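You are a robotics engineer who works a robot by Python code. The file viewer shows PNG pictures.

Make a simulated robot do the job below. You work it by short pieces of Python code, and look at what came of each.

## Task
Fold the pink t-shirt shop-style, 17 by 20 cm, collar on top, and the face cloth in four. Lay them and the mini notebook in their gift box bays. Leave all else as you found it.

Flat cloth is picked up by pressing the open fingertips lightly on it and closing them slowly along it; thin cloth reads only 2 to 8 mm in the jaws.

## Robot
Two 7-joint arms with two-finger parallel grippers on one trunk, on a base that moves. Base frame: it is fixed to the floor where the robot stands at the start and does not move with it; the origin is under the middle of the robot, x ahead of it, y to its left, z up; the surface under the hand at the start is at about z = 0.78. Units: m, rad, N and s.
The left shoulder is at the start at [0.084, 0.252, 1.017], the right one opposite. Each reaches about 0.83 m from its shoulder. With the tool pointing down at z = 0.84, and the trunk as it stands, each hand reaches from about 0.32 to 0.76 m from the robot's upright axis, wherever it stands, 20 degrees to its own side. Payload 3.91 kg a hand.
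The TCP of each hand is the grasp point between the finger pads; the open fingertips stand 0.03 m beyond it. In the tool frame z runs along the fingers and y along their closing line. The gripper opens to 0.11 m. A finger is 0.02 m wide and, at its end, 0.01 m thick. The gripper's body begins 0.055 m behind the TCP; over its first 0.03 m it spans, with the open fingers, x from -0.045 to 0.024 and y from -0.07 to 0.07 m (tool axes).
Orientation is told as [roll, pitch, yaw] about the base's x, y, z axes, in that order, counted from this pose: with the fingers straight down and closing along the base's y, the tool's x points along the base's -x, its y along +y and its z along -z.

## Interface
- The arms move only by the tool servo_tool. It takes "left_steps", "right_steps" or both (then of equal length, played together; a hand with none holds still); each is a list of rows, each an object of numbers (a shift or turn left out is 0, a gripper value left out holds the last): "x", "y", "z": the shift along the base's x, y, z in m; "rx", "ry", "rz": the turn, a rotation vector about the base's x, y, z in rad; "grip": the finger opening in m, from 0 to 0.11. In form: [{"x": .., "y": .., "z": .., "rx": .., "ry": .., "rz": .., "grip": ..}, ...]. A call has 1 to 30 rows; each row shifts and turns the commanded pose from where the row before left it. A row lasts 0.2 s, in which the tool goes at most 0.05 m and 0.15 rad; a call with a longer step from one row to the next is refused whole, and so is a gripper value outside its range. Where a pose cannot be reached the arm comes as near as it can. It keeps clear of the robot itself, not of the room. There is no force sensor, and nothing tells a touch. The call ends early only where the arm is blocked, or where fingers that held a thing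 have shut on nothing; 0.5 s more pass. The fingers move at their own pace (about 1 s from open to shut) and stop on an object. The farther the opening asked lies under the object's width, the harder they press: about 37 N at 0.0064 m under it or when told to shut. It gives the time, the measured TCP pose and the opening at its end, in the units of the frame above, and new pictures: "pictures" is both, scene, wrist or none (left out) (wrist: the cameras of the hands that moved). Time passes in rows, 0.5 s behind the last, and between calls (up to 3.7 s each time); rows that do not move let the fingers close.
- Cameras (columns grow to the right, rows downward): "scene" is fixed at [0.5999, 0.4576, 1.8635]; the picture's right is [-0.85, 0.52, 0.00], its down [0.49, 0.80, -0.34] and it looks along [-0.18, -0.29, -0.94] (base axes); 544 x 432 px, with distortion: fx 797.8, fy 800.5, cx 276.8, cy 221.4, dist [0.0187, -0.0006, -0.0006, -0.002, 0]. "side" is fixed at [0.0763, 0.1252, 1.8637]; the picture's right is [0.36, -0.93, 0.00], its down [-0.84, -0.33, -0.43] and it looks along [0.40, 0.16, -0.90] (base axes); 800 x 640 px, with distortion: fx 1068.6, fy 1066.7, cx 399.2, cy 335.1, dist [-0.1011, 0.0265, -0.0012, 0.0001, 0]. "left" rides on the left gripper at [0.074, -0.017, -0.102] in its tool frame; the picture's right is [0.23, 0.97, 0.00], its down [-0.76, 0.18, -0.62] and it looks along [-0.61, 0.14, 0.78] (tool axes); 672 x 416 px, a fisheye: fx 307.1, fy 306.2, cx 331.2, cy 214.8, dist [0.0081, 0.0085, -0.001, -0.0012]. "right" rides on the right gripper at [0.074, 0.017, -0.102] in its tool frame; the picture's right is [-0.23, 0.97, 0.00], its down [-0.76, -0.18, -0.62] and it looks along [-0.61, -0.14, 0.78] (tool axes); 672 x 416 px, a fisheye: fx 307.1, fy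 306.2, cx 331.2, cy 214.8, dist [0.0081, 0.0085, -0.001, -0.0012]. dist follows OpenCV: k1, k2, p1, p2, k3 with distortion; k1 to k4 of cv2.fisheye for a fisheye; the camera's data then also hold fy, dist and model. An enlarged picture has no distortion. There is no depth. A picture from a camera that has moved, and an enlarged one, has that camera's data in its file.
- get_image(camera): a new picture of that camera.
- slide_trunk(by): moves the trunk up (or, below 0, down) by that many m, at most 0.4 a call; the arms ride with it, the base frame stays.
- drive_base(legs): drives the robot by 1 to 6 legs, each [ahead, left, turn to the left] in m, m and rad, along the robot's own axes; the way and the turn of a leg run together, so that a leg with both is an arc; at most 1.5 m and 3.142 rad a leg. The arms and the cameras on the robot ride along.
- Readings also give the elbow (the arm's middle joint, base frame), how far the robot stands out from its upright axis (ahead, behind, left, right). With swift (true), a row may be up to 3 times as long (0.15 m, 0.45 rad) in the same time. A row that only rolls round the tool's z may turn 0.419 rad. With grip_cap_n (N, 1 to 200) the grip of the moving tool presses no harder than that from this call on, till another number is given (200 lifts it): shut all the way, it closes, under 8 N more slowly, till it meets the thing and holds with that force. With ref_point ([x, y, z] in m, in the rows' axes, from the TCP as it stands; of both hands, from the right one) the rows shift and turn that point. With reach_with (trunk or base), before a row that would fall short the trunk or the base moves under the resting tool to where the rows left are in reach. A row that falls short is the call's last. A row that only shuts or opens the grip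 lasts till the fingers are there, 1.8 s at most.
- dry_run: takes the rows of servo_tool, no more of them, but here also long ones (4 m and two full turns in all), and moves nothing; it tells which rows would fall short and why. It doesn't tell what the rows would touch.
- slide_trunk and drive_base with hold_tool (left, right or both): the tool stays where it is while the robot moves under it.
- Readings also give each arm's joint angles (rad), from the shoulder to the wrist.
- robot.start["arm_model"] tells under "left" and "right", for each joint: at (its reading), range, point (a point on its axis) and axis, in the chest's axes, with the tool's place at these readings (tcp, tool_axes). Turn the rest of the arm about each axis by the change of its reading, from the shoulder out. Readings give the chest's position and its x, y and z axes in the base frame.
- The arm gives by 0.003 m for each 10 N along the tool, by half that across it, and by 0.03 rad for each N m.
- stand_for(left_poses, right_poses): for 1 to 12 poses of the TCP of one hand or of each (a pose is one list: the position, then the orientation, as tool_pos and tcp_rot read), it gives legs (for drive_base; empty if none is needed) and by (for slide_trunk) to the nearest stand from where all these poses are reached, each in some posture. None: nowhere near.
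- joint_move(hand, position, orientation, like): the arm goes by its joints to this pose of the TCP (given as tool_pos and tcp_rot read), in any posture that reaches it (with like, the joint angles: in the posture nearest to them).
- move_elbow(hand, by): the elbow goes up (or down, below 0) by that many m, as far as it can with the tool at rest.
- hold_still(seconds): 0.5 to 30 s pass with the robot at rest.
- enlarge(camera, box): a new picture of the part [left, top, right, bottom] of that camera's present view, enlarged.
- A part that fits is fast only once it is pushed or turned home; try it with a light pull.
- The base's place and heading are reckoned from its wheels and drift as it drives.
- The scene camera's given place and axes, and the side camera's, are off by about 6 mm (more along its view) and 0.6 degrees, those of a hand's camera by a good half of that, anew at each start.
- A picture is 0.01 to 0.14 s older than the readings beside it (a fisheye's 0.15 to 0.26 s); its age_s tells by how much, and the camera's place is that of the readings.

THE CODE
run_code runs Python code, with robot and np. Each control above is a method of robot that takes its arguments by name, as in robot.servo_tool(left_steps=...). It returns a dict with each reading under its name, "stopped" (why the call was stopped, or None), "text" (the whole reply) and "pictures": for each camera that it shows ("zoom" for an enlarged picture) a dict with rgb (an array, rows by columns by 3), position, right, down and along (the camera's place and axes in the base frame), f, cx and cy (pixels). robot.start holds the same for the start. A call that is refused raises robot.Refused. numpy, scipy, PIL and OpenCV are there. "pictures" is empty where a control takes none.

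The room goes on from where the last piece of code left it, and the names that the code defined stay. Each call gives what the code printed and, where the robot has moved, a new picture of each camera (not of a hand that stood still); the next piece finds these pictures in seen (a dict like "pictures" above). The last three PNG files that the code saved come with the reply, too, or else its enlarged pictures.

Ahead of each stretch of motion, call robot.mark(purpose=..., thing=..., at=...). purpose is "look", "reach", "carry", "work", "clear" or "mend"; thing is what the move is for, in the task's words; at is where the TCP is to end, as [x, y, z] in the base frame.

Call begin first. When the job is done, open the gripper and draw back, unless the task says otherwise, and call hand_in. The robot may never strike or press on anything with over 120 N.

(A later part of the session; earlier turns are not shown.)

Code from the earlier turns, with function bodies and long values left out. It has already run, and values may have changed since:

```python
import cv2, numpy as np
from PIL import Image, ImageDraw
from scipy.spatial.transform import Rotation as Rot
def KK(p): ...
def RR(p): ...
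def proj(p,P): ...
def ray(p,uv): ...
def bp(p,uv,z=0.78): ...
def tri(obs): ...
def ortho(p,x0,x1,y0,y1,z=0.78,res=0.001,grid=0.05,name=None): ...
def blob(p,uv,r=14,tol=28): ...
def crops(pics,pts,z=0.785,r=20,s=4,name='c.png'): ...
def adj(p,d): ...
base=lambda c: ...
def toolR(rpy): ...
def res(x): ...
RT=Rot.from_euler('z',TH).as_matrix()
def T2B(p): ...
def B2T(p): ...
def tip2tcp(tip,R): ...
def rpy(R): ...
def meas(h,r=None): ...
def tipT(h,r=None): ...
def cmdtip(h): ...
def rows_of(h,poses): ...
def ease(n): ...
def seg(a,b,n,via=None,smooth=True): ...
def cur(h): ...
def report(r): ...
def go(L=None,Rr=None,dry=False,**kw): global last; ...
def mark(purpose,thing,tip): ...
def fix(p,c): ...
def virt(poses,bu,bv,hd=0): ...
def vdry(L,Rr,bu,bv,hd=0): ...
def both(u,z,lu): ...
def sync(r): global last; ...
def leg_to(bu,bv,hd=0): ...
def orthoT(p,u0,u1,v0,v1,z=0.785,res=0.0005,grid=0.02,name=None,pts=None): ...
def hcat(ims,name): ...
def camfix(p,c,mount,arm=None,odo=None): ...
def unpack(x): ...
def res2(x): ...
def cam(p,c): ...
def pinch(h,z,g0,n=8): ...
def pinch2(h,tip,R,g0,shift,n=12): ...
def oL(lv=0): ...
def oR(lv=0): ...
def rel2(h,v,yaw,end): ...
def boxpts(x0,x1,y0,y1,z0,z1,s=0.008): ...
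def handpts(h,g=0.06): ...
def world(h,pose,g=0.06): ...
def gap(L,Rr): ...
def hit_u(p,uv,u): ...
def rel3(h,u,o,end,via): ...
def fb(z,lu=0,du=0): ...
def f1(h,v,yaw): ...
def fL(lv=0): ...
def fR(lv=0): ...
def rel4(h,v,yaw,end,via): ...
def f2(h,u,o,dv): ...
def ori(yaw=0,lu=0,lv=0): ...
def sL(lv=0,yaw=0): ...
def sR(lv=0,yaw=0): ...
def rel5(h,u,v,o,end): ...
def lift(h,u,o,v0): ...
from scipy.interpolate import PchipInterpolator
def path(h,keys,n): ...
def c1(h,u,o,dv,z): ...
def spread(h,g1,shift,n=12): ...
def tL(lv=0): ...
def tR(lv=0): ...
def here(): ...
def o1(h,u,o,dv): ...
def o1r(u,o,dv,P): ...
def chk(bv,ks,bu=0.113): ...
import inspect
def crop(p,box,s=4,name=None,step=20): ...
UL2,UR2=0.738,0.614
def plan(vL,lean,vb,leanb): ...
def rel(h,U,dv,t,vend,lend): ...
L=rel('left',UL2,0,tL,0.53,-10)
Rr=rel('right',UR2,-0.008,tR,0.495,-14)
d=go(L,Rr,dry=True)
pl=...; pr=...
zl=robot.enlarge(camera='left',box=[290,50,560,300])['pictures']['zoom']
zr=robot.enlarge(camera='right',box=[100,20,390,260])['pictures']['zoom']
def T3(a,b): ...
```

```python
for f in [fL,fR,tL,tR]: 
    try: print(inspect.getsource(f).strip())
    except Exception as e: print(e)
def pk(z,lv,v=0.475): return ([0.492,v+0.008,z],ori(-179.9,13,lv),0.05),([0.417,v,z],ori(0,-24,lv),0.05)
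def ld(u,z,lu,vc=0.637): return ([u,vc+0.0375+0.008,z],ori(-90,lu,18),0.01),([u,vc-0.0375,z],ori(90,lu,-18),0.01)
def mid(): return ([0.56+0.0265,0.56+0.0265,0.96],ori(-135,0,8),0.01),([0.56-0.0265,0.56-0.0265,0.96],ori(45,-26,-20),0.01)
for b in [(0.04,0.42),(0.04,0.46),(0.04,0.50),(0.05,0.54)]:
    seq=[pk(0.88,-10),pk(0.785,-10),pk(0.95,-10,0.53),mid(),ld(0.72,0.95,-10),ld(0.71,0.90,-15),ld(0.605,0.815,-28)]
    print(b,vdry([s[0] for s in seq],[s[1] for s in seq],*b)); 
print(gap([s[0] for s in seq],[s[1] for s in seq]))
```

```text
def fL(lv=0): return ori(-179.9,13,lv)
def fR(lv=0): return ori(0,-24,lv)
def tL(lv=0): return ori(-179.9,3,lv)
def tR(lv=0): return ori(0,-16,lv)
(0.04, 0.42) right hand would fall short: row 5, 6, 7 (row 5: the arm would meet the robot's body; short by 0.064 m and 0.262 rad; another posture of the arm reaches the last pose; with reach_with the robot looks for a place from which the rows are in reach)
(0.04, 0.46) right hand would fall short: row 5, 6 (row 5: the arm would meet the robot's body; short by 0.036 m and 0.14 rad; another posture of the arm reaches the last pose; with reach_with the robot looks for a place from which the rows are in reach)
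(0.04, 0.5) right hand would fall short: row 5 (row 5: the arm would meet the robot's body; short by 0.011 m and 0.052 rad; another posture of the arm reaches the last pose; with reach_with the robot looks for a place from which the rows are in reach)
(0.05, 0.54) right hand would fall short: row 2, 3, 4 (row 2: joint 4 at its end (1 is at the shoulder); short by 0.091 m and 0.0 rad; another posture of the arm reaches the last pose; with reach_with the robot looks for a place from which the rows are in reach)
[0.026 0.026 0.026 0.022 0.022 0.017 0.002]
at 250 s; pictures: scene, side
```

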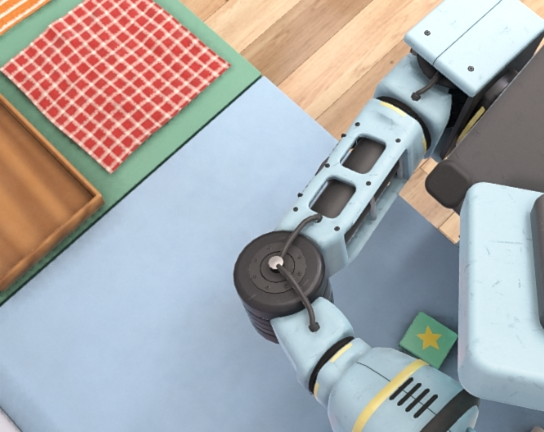

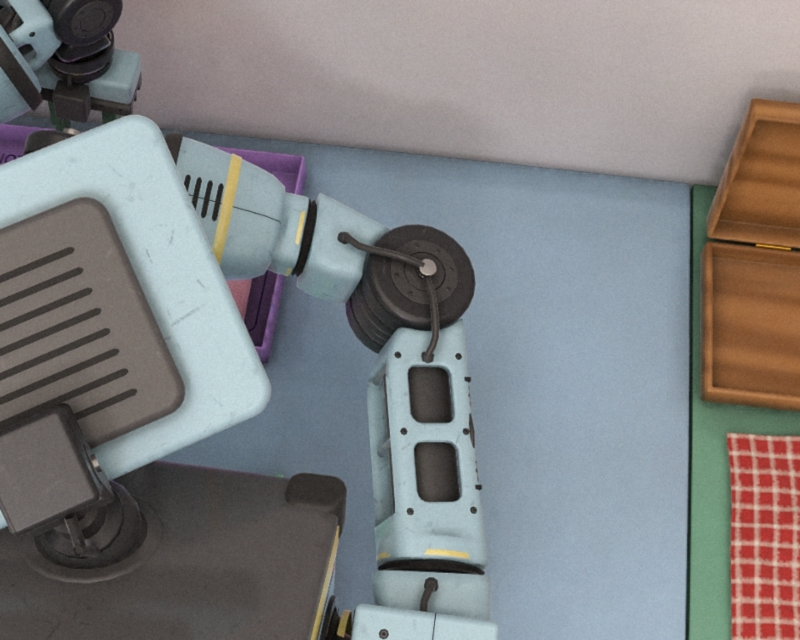

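```python
L=seg(cur('left'),([0.720,0.526,0.846],tL(-4),0.0),6)
L=[(p,R,g) for (p,R,_),g in zip(L,[0.03,0.02,0.01,0.0,0.0,0.0])]
L+=seg(L[-1],([0.740,0.534,0.801],tL(-4),0.0),6,via=[[0.735,0.532,0.825]])
L+=[L[-1]]
L+=seg(L[-1],([0.725,0.50,0.915],tL(-4),0.04),7,via=[[0.742,0.534,0.87]])
L=L[:13]+[(p,R,g) for (p,R,_),g in zip(L[13:],[0,0,0.01,0.02,0.03,0.04,0.05])]
Rr=seg(cur('right'),([0.56,0.42,0.915],ori(0,-22,-10),0.05),10); Rr+= [Rr[-1]]*(len(L)-len(Rr))
d=go(L,Rr,dry=True); print(gap(L,Rr), max(world('left',p)[:,0].max() for p in L))
if 'every row' in d['text'] and gap(L,Rr).min()>0.02:
    mark('work','pink t-shirt',[0.740,0.534,0.801])
    r=go(L,Rr)
    pl=cam(robot.get_image(camera='left')['pictures']['left'],'left'); pr=cam(robot.get_image(camera='right')['pictures']['right'],'right')
    a=orthoT(pl,0.54,0.84,0.26,0.60,z=0.805,res=0.0005)
    b=orthoT(pr,0.54,0.84,0.26,0.60,z=0.805,res=0.0005)
    hcat([a,b],'o.png')
```

```text
[(np.float64(0.021), np.float64(0.021)), (np.float64(0.011), np.float64(0.016))] every row is in reach
[0.038 0.042 0.049 0.06  0.066 0.074 0.086 0.095 0.102 0.108 0.111 0.112
 0.112 0.112 0.114 0.113 0.106 0.099 0.094 0.09 ] 0.8431967738718883
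t 254.6 stopped None
left tip [0.725  0.5003 0.9152] err mm [-0.   0.3  0.2] rot err [ 0.001 -0.003 -0.   ] w 0.0503 elbow [0.514 0.693 1.084]
right tip [0.5602 0.4209 0.9149] err mm [ 0.3  1.  -0.1] rot err [-0.003  0.003 -0.002] w 0.0498 elbow [0.531 0.092 1.043]
at 255 s; pictures: scene, right, left, side, o.png
```

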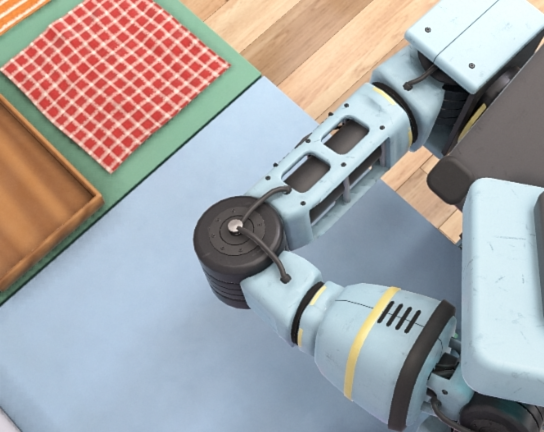

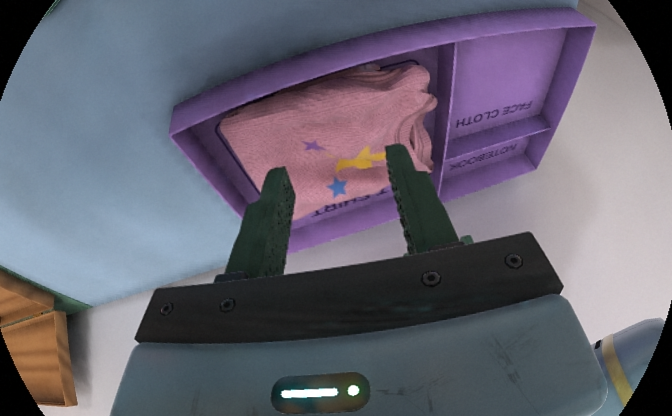

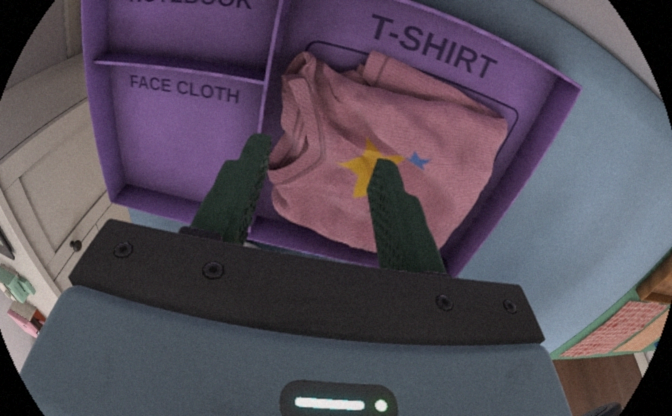

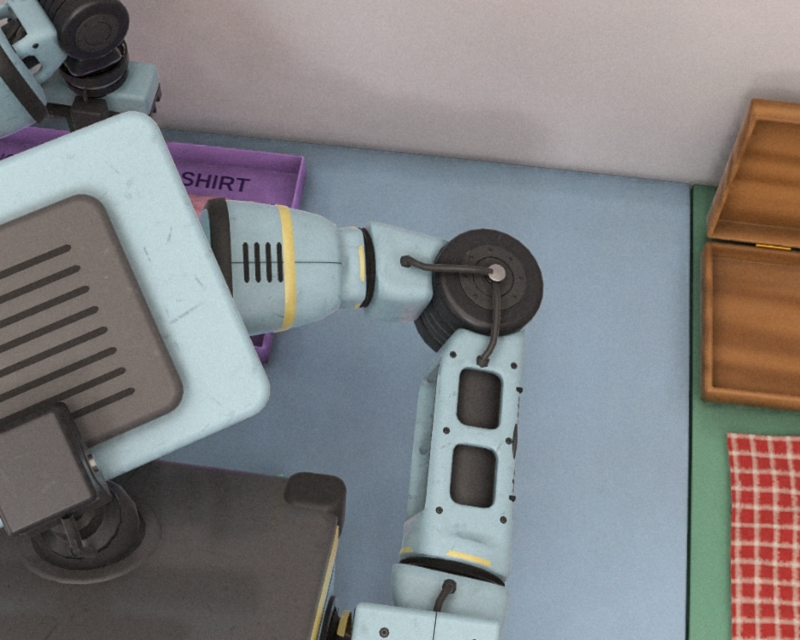

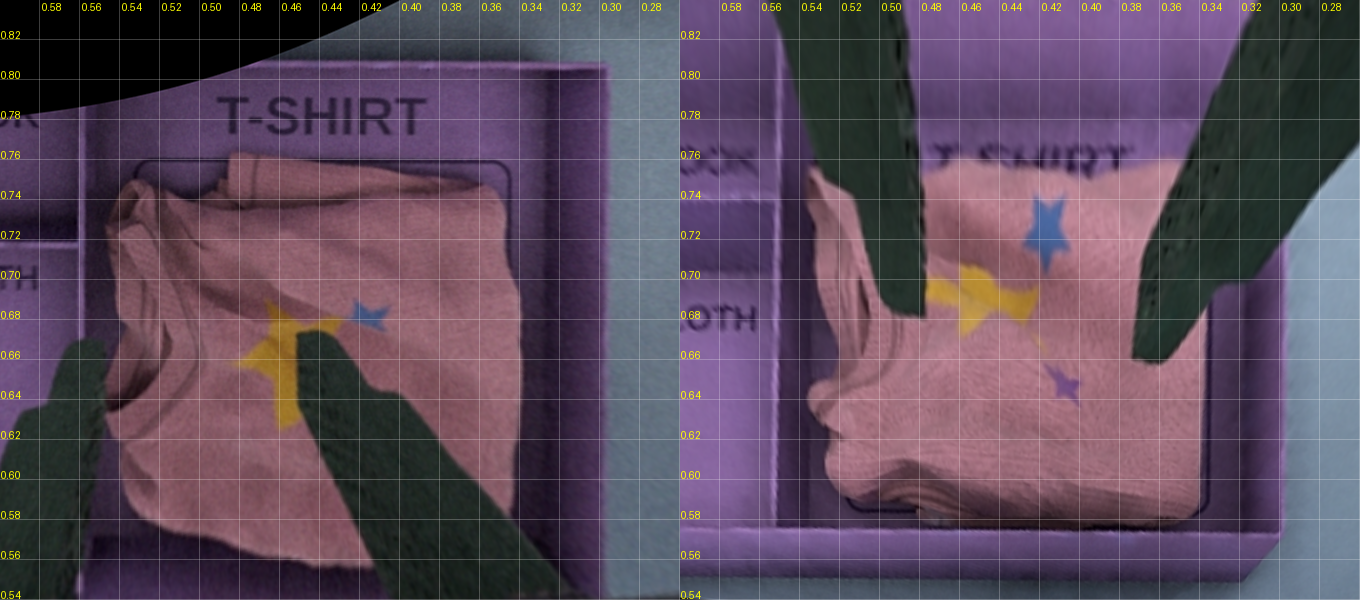

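```python
mark('reach','face cloth',[0.482,0.545,0.915])
lg=leg_to(0.04,0.47); print(lg)
r=robot.drive_base(legs=[lg]); sync(r); report(r); print(here())
pl=cam(robot.get_image(camera='left')['pictures']['left'],'left'); pr=cam(robot.get_image(camera='right')['pictures']['right'],'right')
a=orthoT(pl,0.34,0.84,0.40,0.78,z=0.79,res=0.0007)
b=orthoT(pr,0.34,0.84,0.40,0.78,z=0.79,res=0.0007)
hcat([a,b],'o.png')
```

```text
[-0.07833429589152878, 0.12405355483625377, 0.0013647782712288281]
t 256.7 stopped None
left tip [0.6481 0.6253 0.915 ] err mm [0. 0. 0.] rot err [0. 0. 0.] w 0.0503 elbow [0.436 0.817 1.084]
right tip [0.4831 0.5453 0.9149] err mm [0. 0. 0.] rot err [0. 0. 0.] w 0.0498 elbow [0.455 0.215 1.043]
(np.float64(0.03869675355232066), np.float64(0.46997849021472343), np.float64(0.03639552411359215))
at 257 s; pictures: scene, right, left, side, o.png
```

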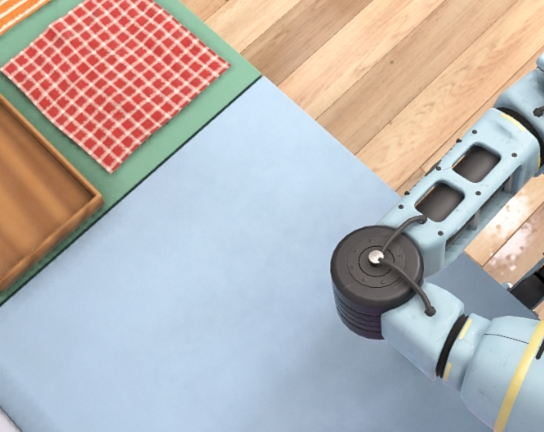

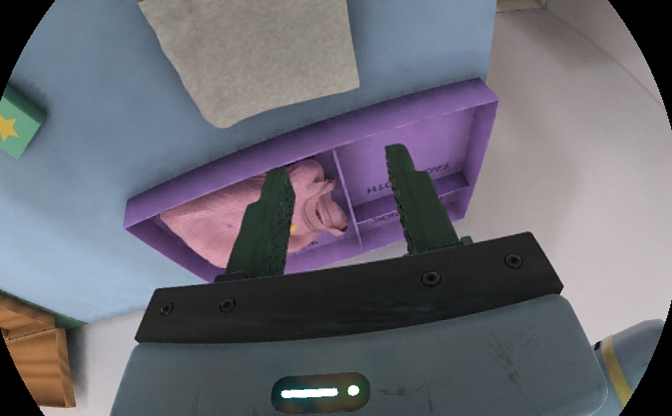

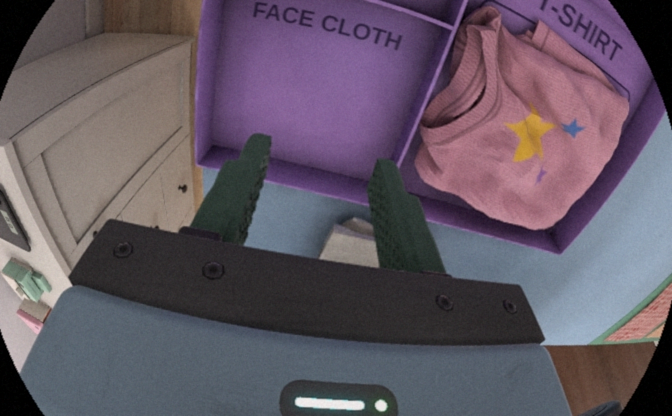

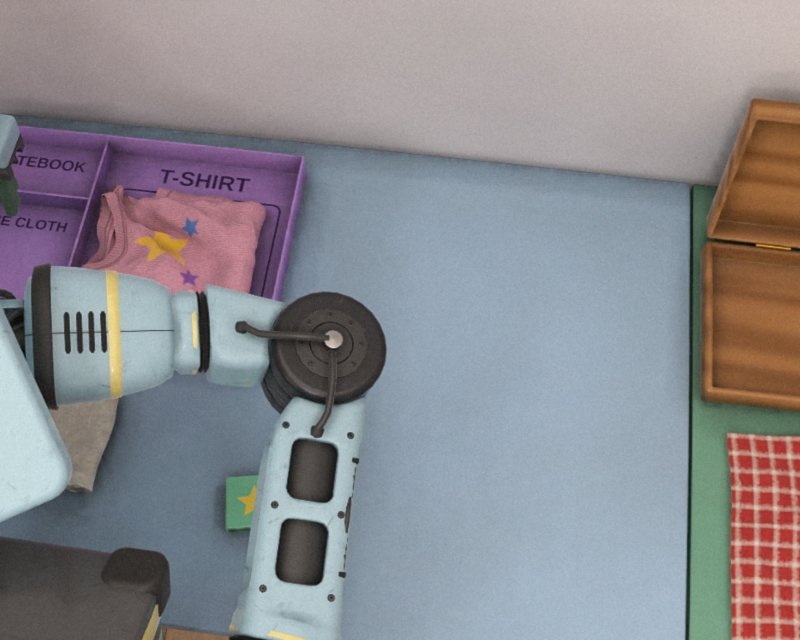

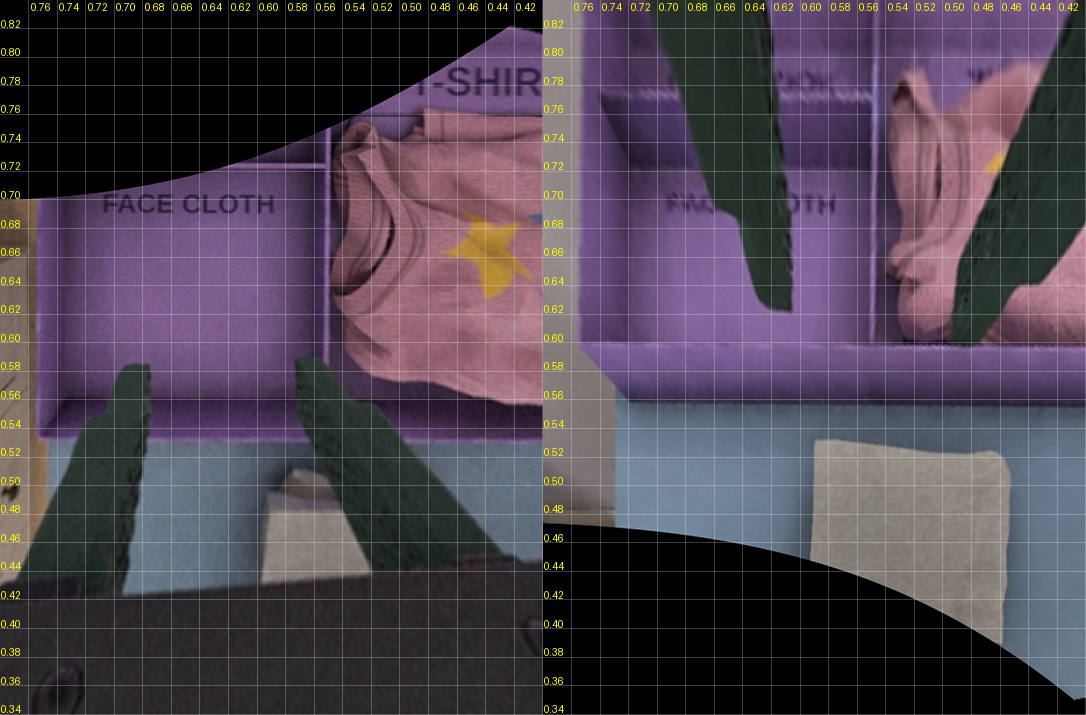

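```python
ps=cam(seen['side'],'side')
ims=[orthoT(p,0.36,0.56,0.43,0.63,z=0.80,res=0.0004) for p in (pl,pr,ps)]
hcat(ims,'o.png')
zl=robot.enlarge(camera='left',box=[300,190,400,290])['pictures']['zoom']
zr=robot.enlarge(camera='right',box=[130,0,380,150])['pictures']['zoom']
hcat([Image.fromarray(zl['rgb']),Image.fromarray(zr['rgb'])],'z.png')
```

```text
at 257 s; pictures: o.png, z.png
```

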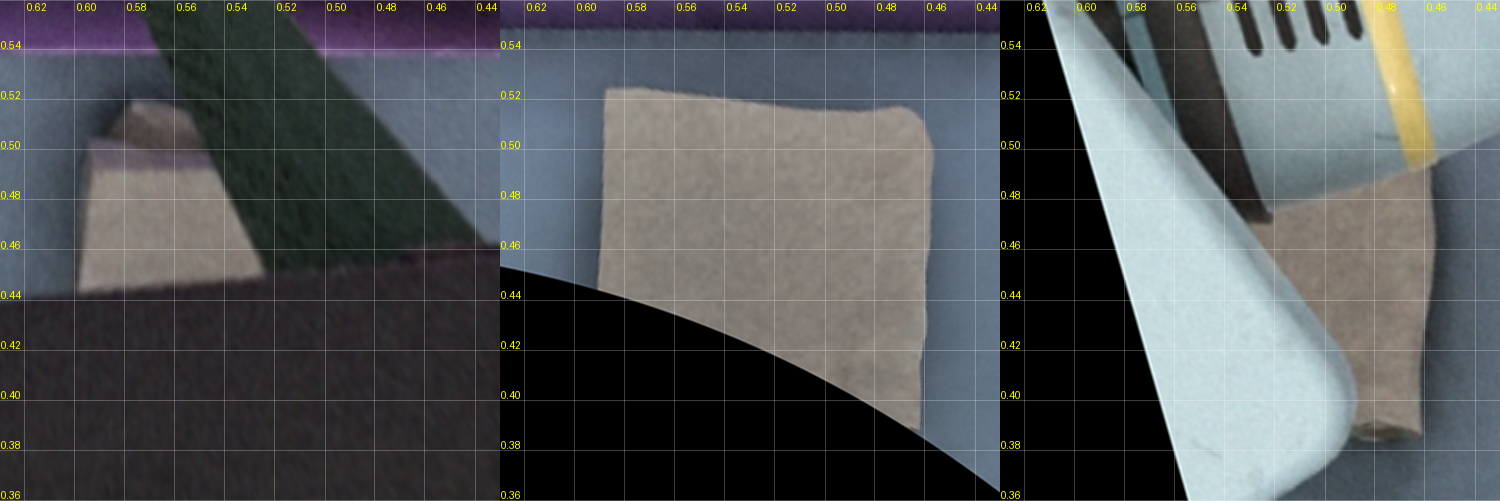

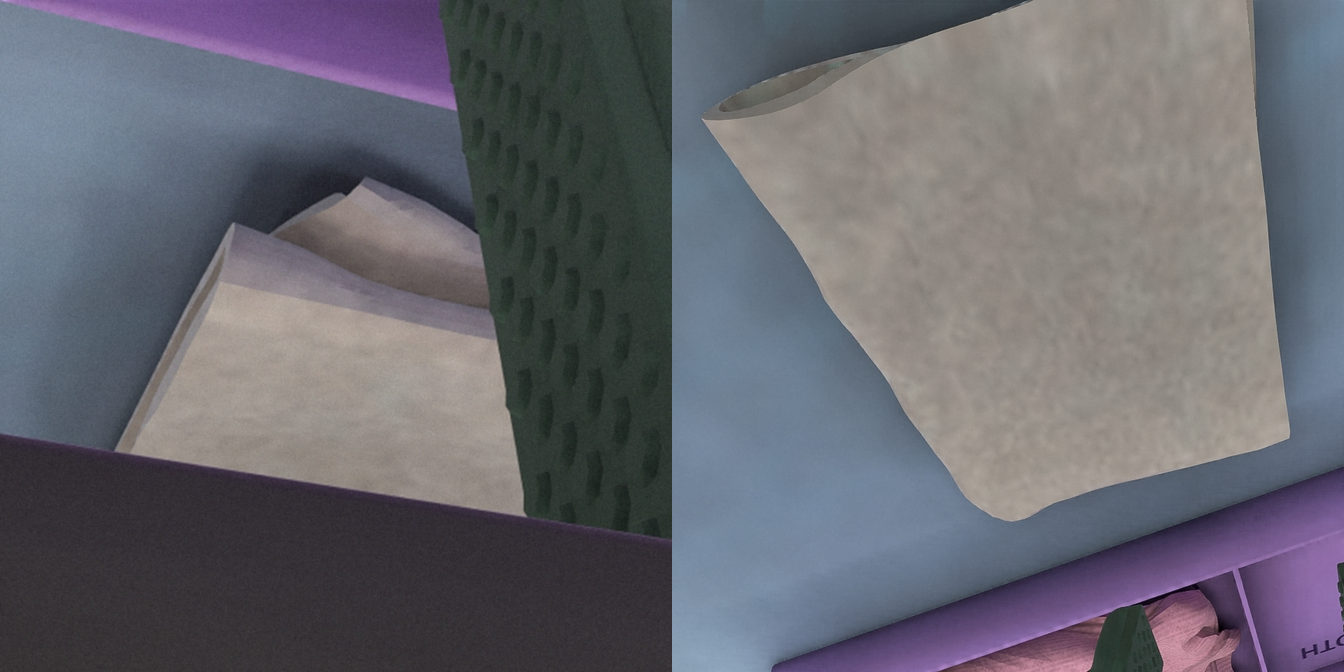

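```python
LOFF=np.array([-0.003,0.007,0.0])
def pair(c,psi,beta,g=None,hs=0.0375,dzL=-0.002):
    a=np.array([np.cos(np.radians(psi)),np.sin(np.radians(psi)),0]); c=np.array(c,float)
    Z=RT@Rot.from_euler('z',psi,degrees=True).as_matrix()@RT.T
    return (c+hs*a+LOFF+[0,0,dzL],Z@fL(beta),g),(c-hs*a,Z@fR(beta),g)
A,B=pair([0.4515,0.469,0.835],0,-14,0.034)
L=seg(cur('left'),A,12,via=[[0.56,0.52,0.915]]); Rr=seg(cur('right'),B,12,via=[[0.425,0.48,0.915]])
d=go(L,Rr,dry=True); print(gap(L,Rr))
if 'every row' in d['text'] and gap(L,Rr).min()>0.018:
    mark('reach','face cloth',[0.4515,0.469,0.792])
    r=go(L,Rr)
    pl=cam(robot.get_image(camera='left')['pictures']['left'],'left'); pr=cam(robot.get_image(camera='right')['pictures']['right'],'right')
    hcat([orthoT(p,0.36,0.56,0.41,0.63,z=0.797,res=0.0004) for p in (pl,pr)],'o.png')
```

```text
[(np.float64(0.025), np.float64(0.026)), (np.float64(0.014), np.float64(0.008))] every row is in reach
[0.087 0.085 0.081 0.077 0.071 0.065 0.058 0.05  0.042 0.035 0.029 0.023]
t 259.7 stopped None
left tip [0.4851 0.4762 0.8328] err mm [-0.9  0.3 -0.2] rot err [-0.002 -0.002 -0.001] w 0.0343 elbow [0.453 0.722 1.062]
right tip [0.4133 0.469  0.8349] err mm [-0.6  0.1 -0.1] rot err [-0.003  0.002  0.002] w 0.0338 elbow [0.446 0.138 1.001]
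at 260 s; pictures: scene, right, left, side, o.png
```

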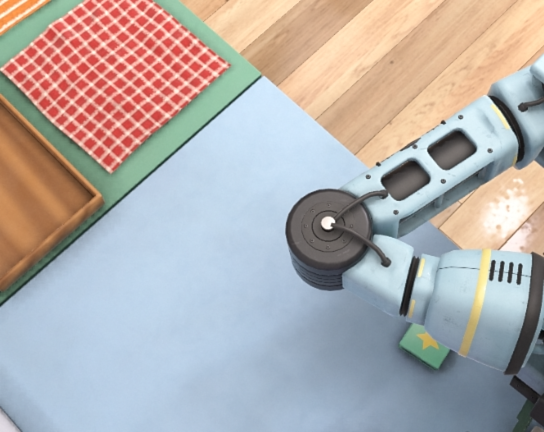

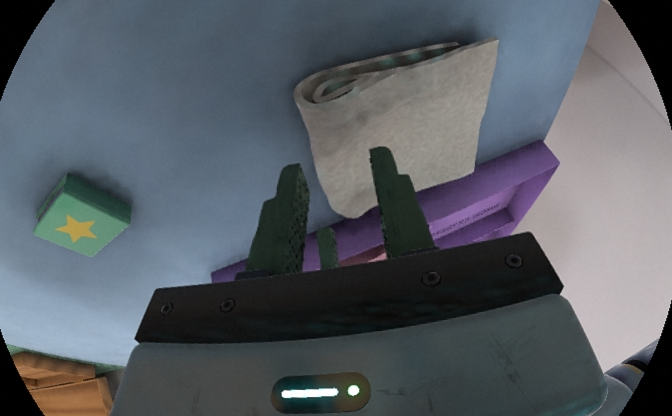

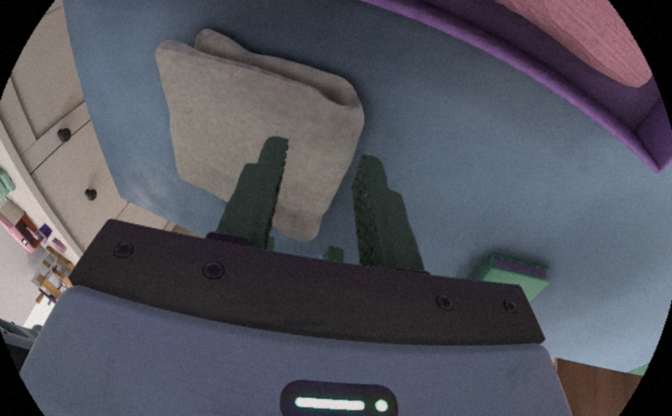

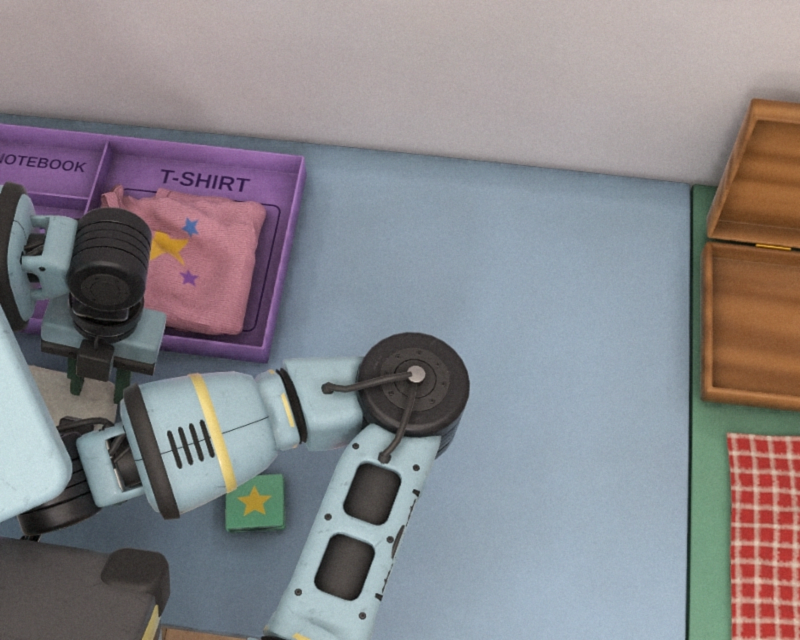

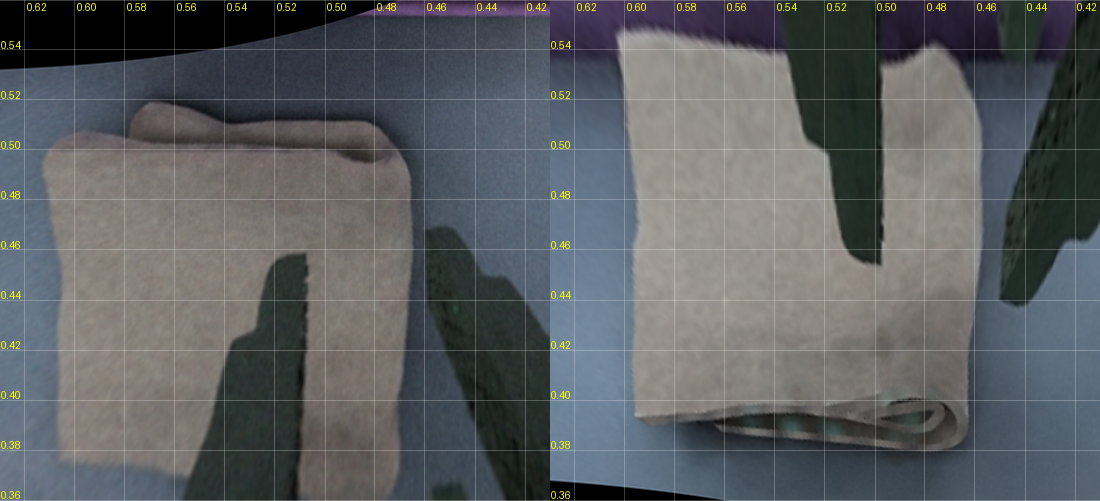

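```python
tl=np.array([0.486,0.478,0.7905]); tr=np.array([0.414,0.473,0.7925])
L=seg(cur('left'),(tl,fL(-14),None),5); Rr=seg(cur('right'),(tr,fR(-14),None),5)
mark('reach','face cloth',[0.45,0.473,0.792])
r=go(L,Rr)
hcat([crop(robot.get_image(camera='left')['pictures']['left'],(180,20,480,260),2),crop(robot.get_image(camera='right')['pictures']['right'],(220,20,560,260),2)],'c.png')
```

```text
t 261.0 stopped None
left tip [0.4858 0.4775 0.7924] err mm [-0.2 -0.6  1.9] rot err [ 0.001 -0.002 -0.002] w 0.0344 elbow [0.456 0.721 1.039]
right tip [0.414  0.4731 0.7937] err mm [-0.   0.1  1.2] rot err [-0.002 -0.002 -0.   ] w 0.0338 elbow [0.444 0.14  0.977]
at 261 s; pictures: scene, right, left, side, c.png
```

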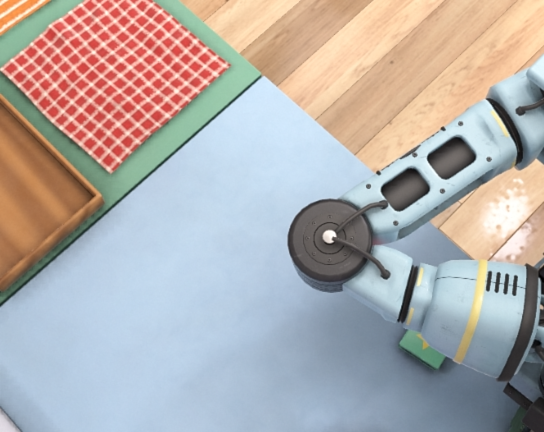

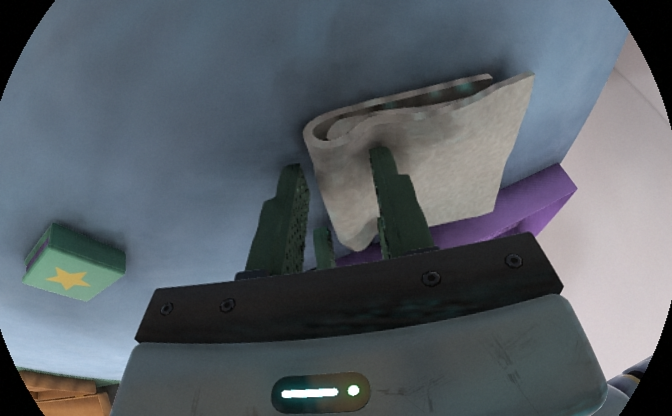

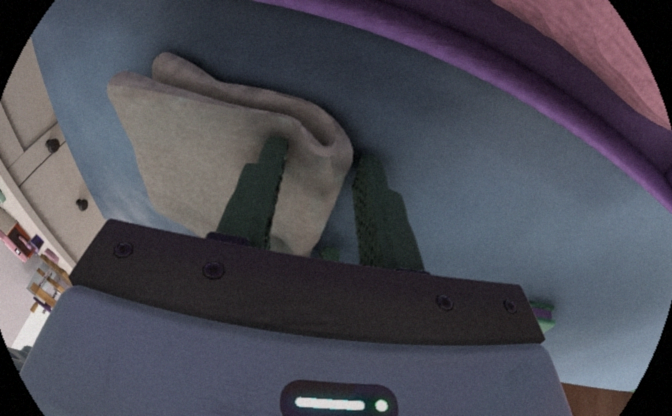

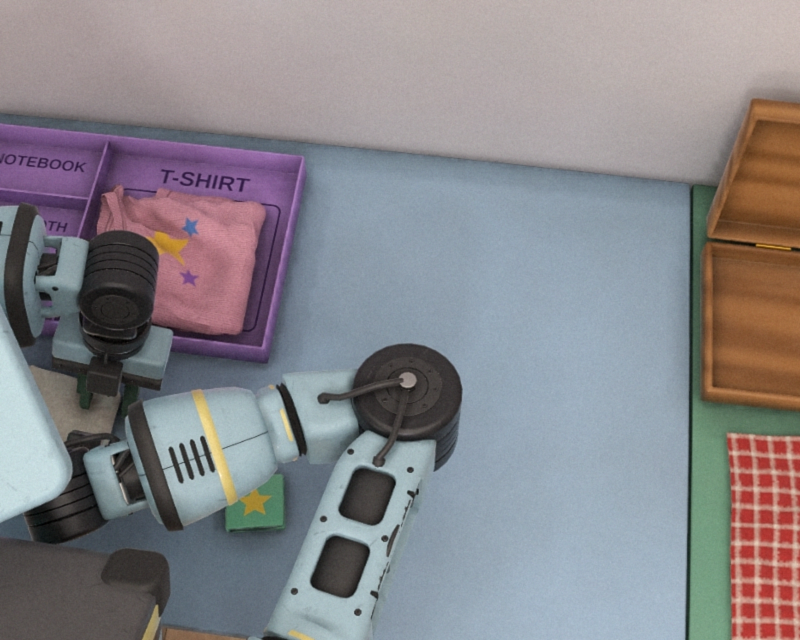

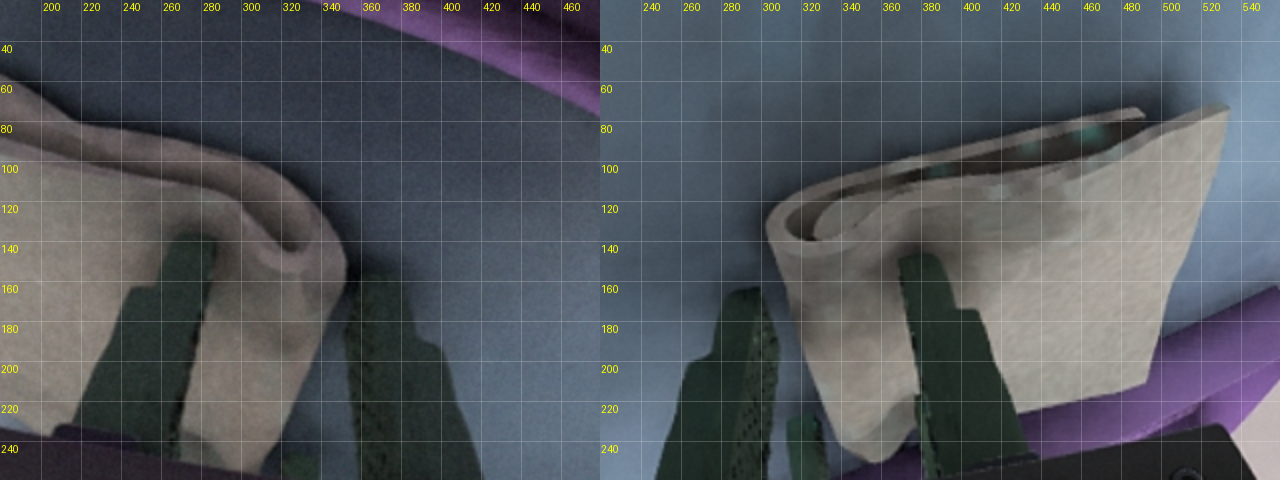

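```python
L=pinch2('left',tl,fL(-14),0.034,[0,-0.007,-0.001],10); Rr=pinch2('right',tr,fR(-14),0.034,[0,-0.007,-0.0015],10)
r=go(L,Rr)
hcat([crop(robot.get_image(camera='left')['pictures']['left'],(130,20,430,260),2),crop(robot.get_image(camera='right')['pictures']['right'],(240,20,580,260),2)],'c.png')
```

```text
t 269.8 stopped None
left tip [0.4857 0.4722 0.7941] err mm [-0.3  1.1  4.5] rot err [ 0.004  0.002 -0.003] w 0.0093 elbow [0.456 0.715 1.038]
right tip [0.4145 0.4672 0.7948] err mm [0.3 0.9 3.6] rot err [ 0.014 -0.005 -0.   ] w 0.0083 elbow [0.441 0.131 0.976]
at 270 s; pictures: scene, right, left, side, c.png
```

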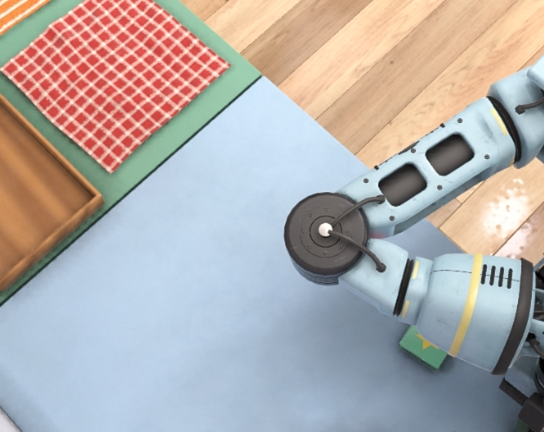

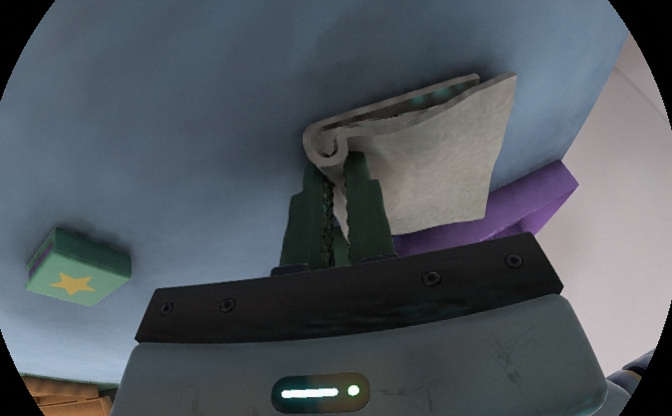

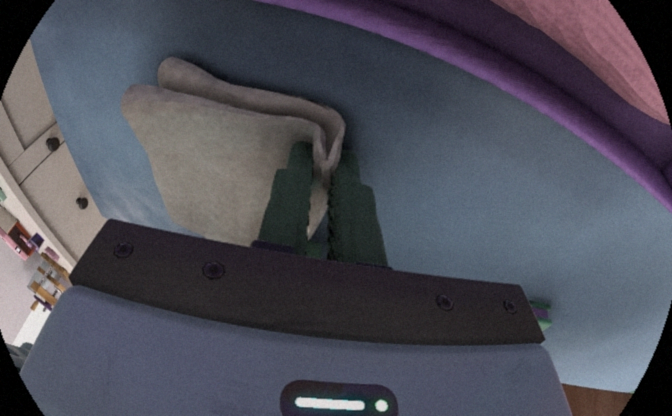

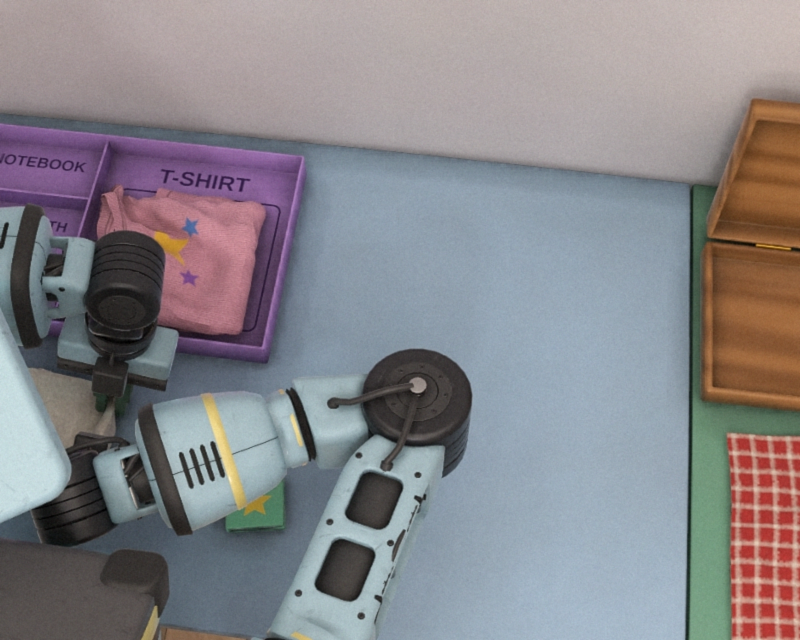

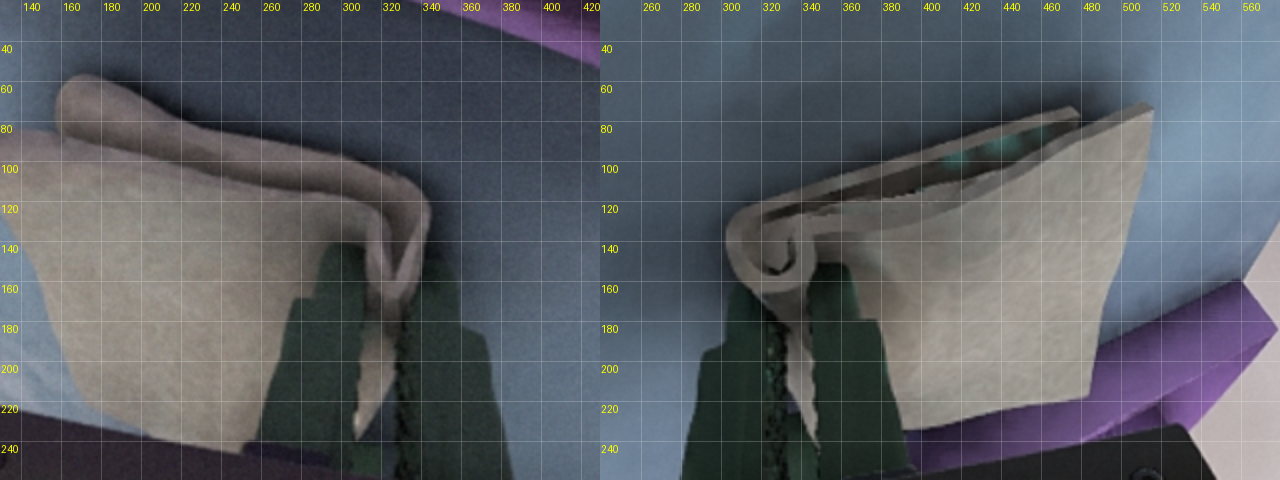

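```python
def pairpath(keys,n,smooth=True):
    """keys: (c,psi,beta); first is the start"""
    K=np.array([list(k[0])+[k[1],k[2]] for k in keys],float)
    d=np.linalg.norm(np.diff(K[:,:3],axis=0),axis=1)+np.abs(np.diff(K[:,3]))*0.0012+1e-4
    s=np.r_[0,np.cumsum(d)]; s/=s[-1]; f=PchipInterpolator(s,K)
    ts=ease(n) if smooth else np.arange(1,n+1)/n
    Q=[pair(f(t)[:3],f(t)[3],f(t)[4]) for t in ts]
    return [q[0] for q in Q],[q[1] for q in Q]
c0=[0.4515,0.466,0.7915]
print(pair(c0,0,-14)[0][0],cur('left')[0],pair(c0,0,-14)[1][0],cur('right')[0])
K1=[(c0,0,-14),([0.4525,0.49,0.865],0,-10),([0.465,0.535,0.94],12,-4),([0.56,0.60,0.958],60,6),([0.675,0.637,0.952],90,15)]
L,Rr=pairpath(K1,24)
d=go(L,Rr,dry=True); print(gap(L,Rr).min())
K2=[K1[-1],([0.69,0.637,0.90],90,18),([0.645,0.637,0.86],90,26),([0.605,0.637,0.815],90,28)]
L2,R2=pairpath(K2,6)
d=go(L+L2,Rr+R2,dry=True)
```

```text
[0.486  0.473  0.7895] [0.486  0.471  0.7895] [0.414  0.466  0.7915] [0.414 0.466 0.791]
[(np.float64(0.025), np.float64(0.15)), (np.float64(0.023), np.float64(0.15))] every row is in reach
0.023
[(np.float64(0.041), np.float64(0.15)), (np.float64(0.04), np.float64(0.15))] every row is in reach
at 270 s; pictures: scene, side
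```

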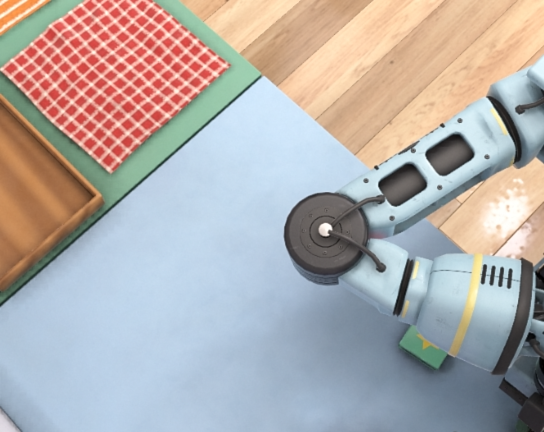

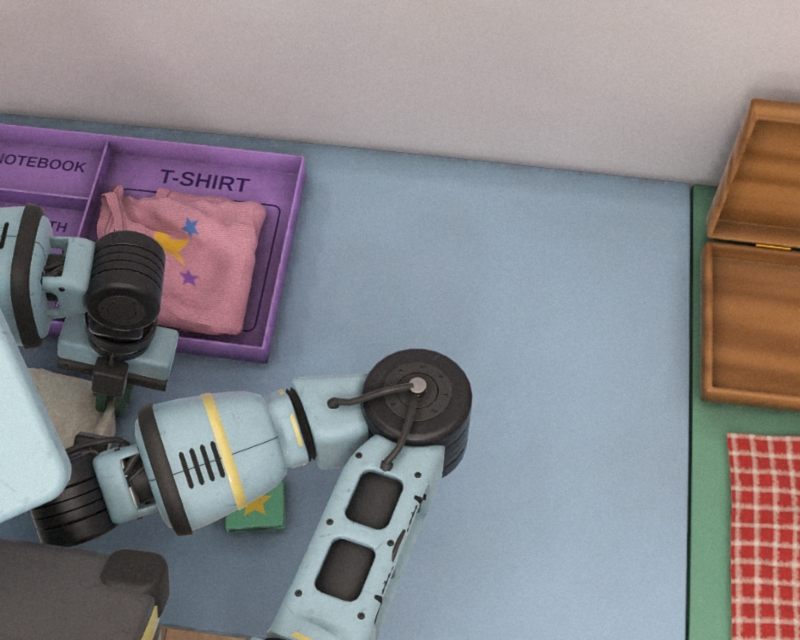

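```python
c0=[0.4515,0.465,0.7915]
K1=[(c0,0,-14),([0.4525,0.49,0.868],0,-10),([0.463,0.535,0.948],12,-4),([0.56,0.60,0.968],60,6),([0.675,0.637,0.945],90,15)]
L,Rr=pairpath(K1,28)
d=go(L,Rr,dry=True); print(gap(L,Rr).min())
if 'every row' in d['text']:
    mark('carry','face cloth',[0.675,0.637,0.945])
    r=go(L,Rr)
    pl=cam(robot.get_image(camera='left')['pictures']['left'],'left'); pr=cam(robot.get_image(camera='right')['pictures']['right'],'right')
    hcat([crop(pl,(160,0,520,270),2),crop(pr,(160,0,520,270),2)],'c.png')
```

```text
[(np.float64(0.022), np.float64(0.129)), (np.float64(0.02), np.float64(0.129))] every row is in reach
0.023
t 275.8 stopped None
left tip [0.6726 0.6809 0.9423] err mm [ 0.7 -0.6 -0.7] rot err [-0.001  0.001 -0.007] w 0.0079 elbow [0.381 0.921 1.092]
right tip [0.6752 0.5996 0.9447] err mm [ 0.3  0.  -0.3] rot err [ 0.002  0.007 -0.   ] w 0.0072 elbow [0.451 0.27  1.053]
at 276 s; pictures: scene, right, left, side, c.png
```

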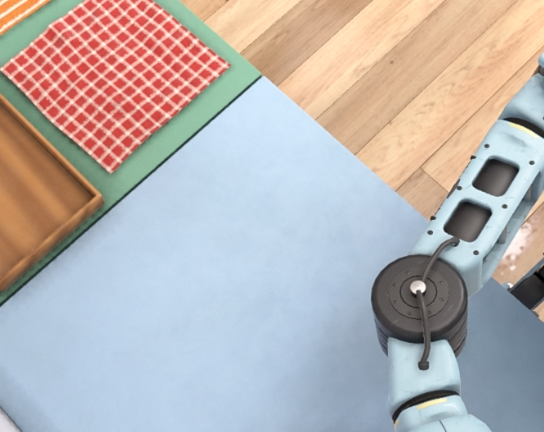

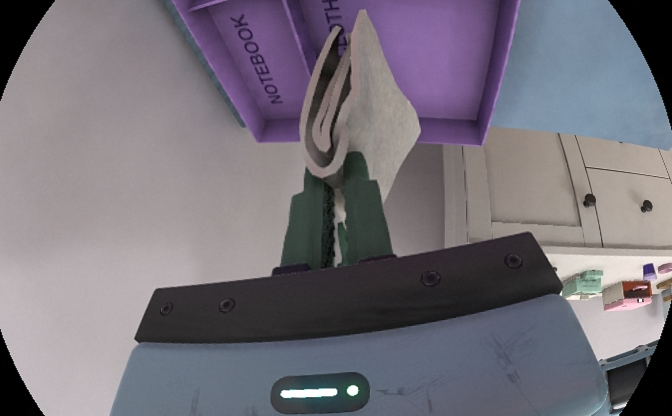

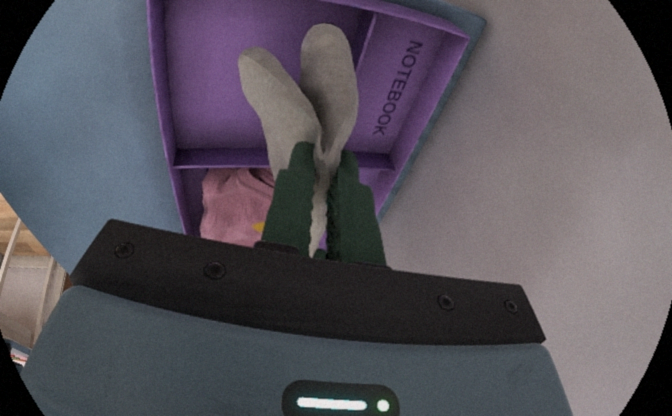

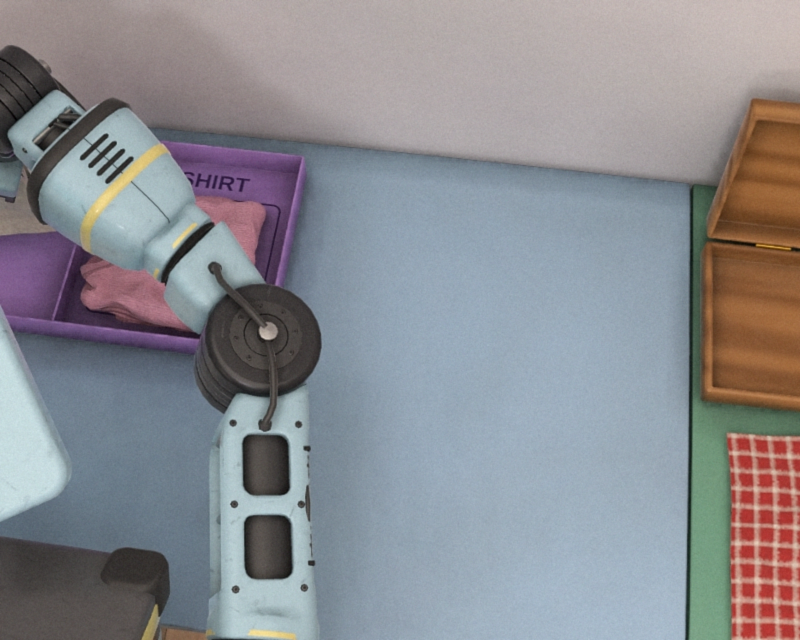

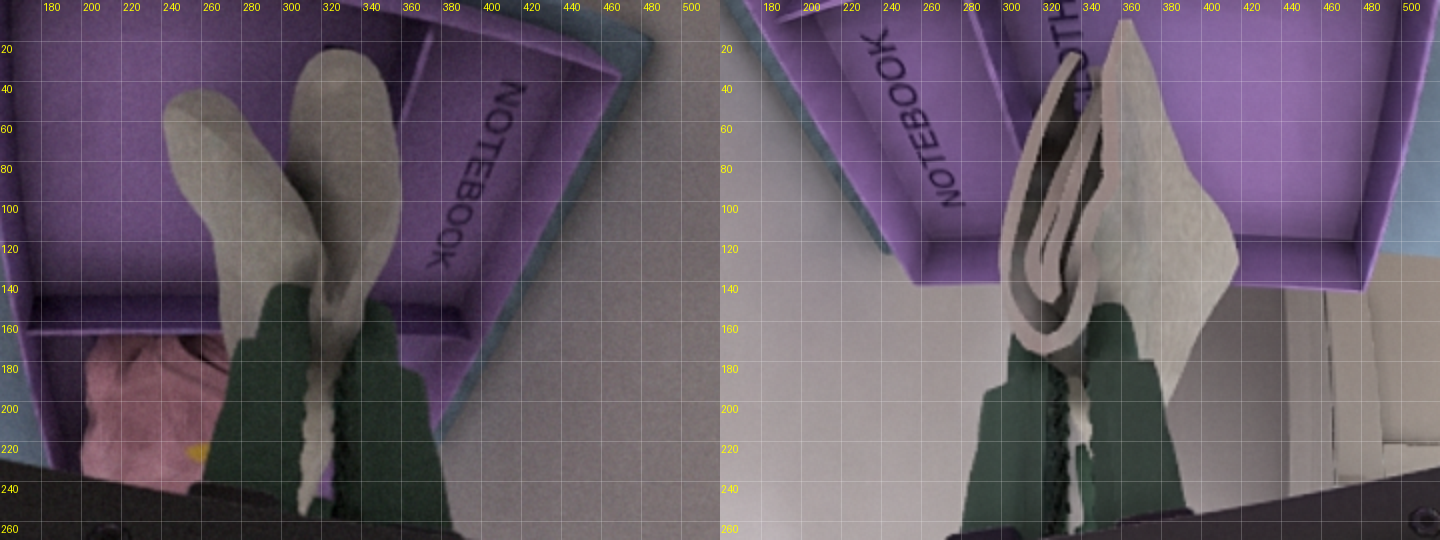

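```python
print(B2T(pl['position']),B2T(pr['position']))
print('near half, left corner',T3((248,50),(417,128)))
def bpT(p,uv,z): return np.round(B2T(bp(p,np.array([uv],float),z)[0]),4)
def bpV(p,uv,v):
    o=B2T(p['position']); d=ray(p,np.array([uv],float))[0]@RT; t=(v-o[1])/d[1]; return np.round(o+t*d,4)
for n,p,uv,v in [('L near a',pl,(242,52),0.706),('L near b',pl,(272,48),0.706),('L far a',pl,(308,34),0.706),('L far b',pl,(345,30),0.706),('R near',pr,(362,9),0.573),('R far',pr,(337,27),0.573),('R in',pr,(345,34),0.573)]:
    print(n,bpV(p,uv,v))
a=orthoT(pl,0.52,0.86,0.50,0.78,z=0.789,res=0.0005); b=orthoT(pr,0.52,0.86,0.50,0.78,z=0.789,res=0.0005); hcat([a,b],'o.png')
```

```text
[0.63031651 0.77811224 1.04803543] [0.63800613 0.47409713 1.02959187]
near half, left corner (array([0.6354, 0.6884, 0.8334]), [0.0002, 0.0002])
L near a [0.6309 0.706  0.8789]
L near b [0.6485 0.706  0.8706]
L far a [0.6752 0.706  0.8382]
L far b [0.7081 0.706  0.8162]
R near [0.6724 0.573  0.8212]
R far [0.6865 0.573  0.8464]
R in [0.6798 0.573  0.8569]
at 276 s; pictures: o.png
```

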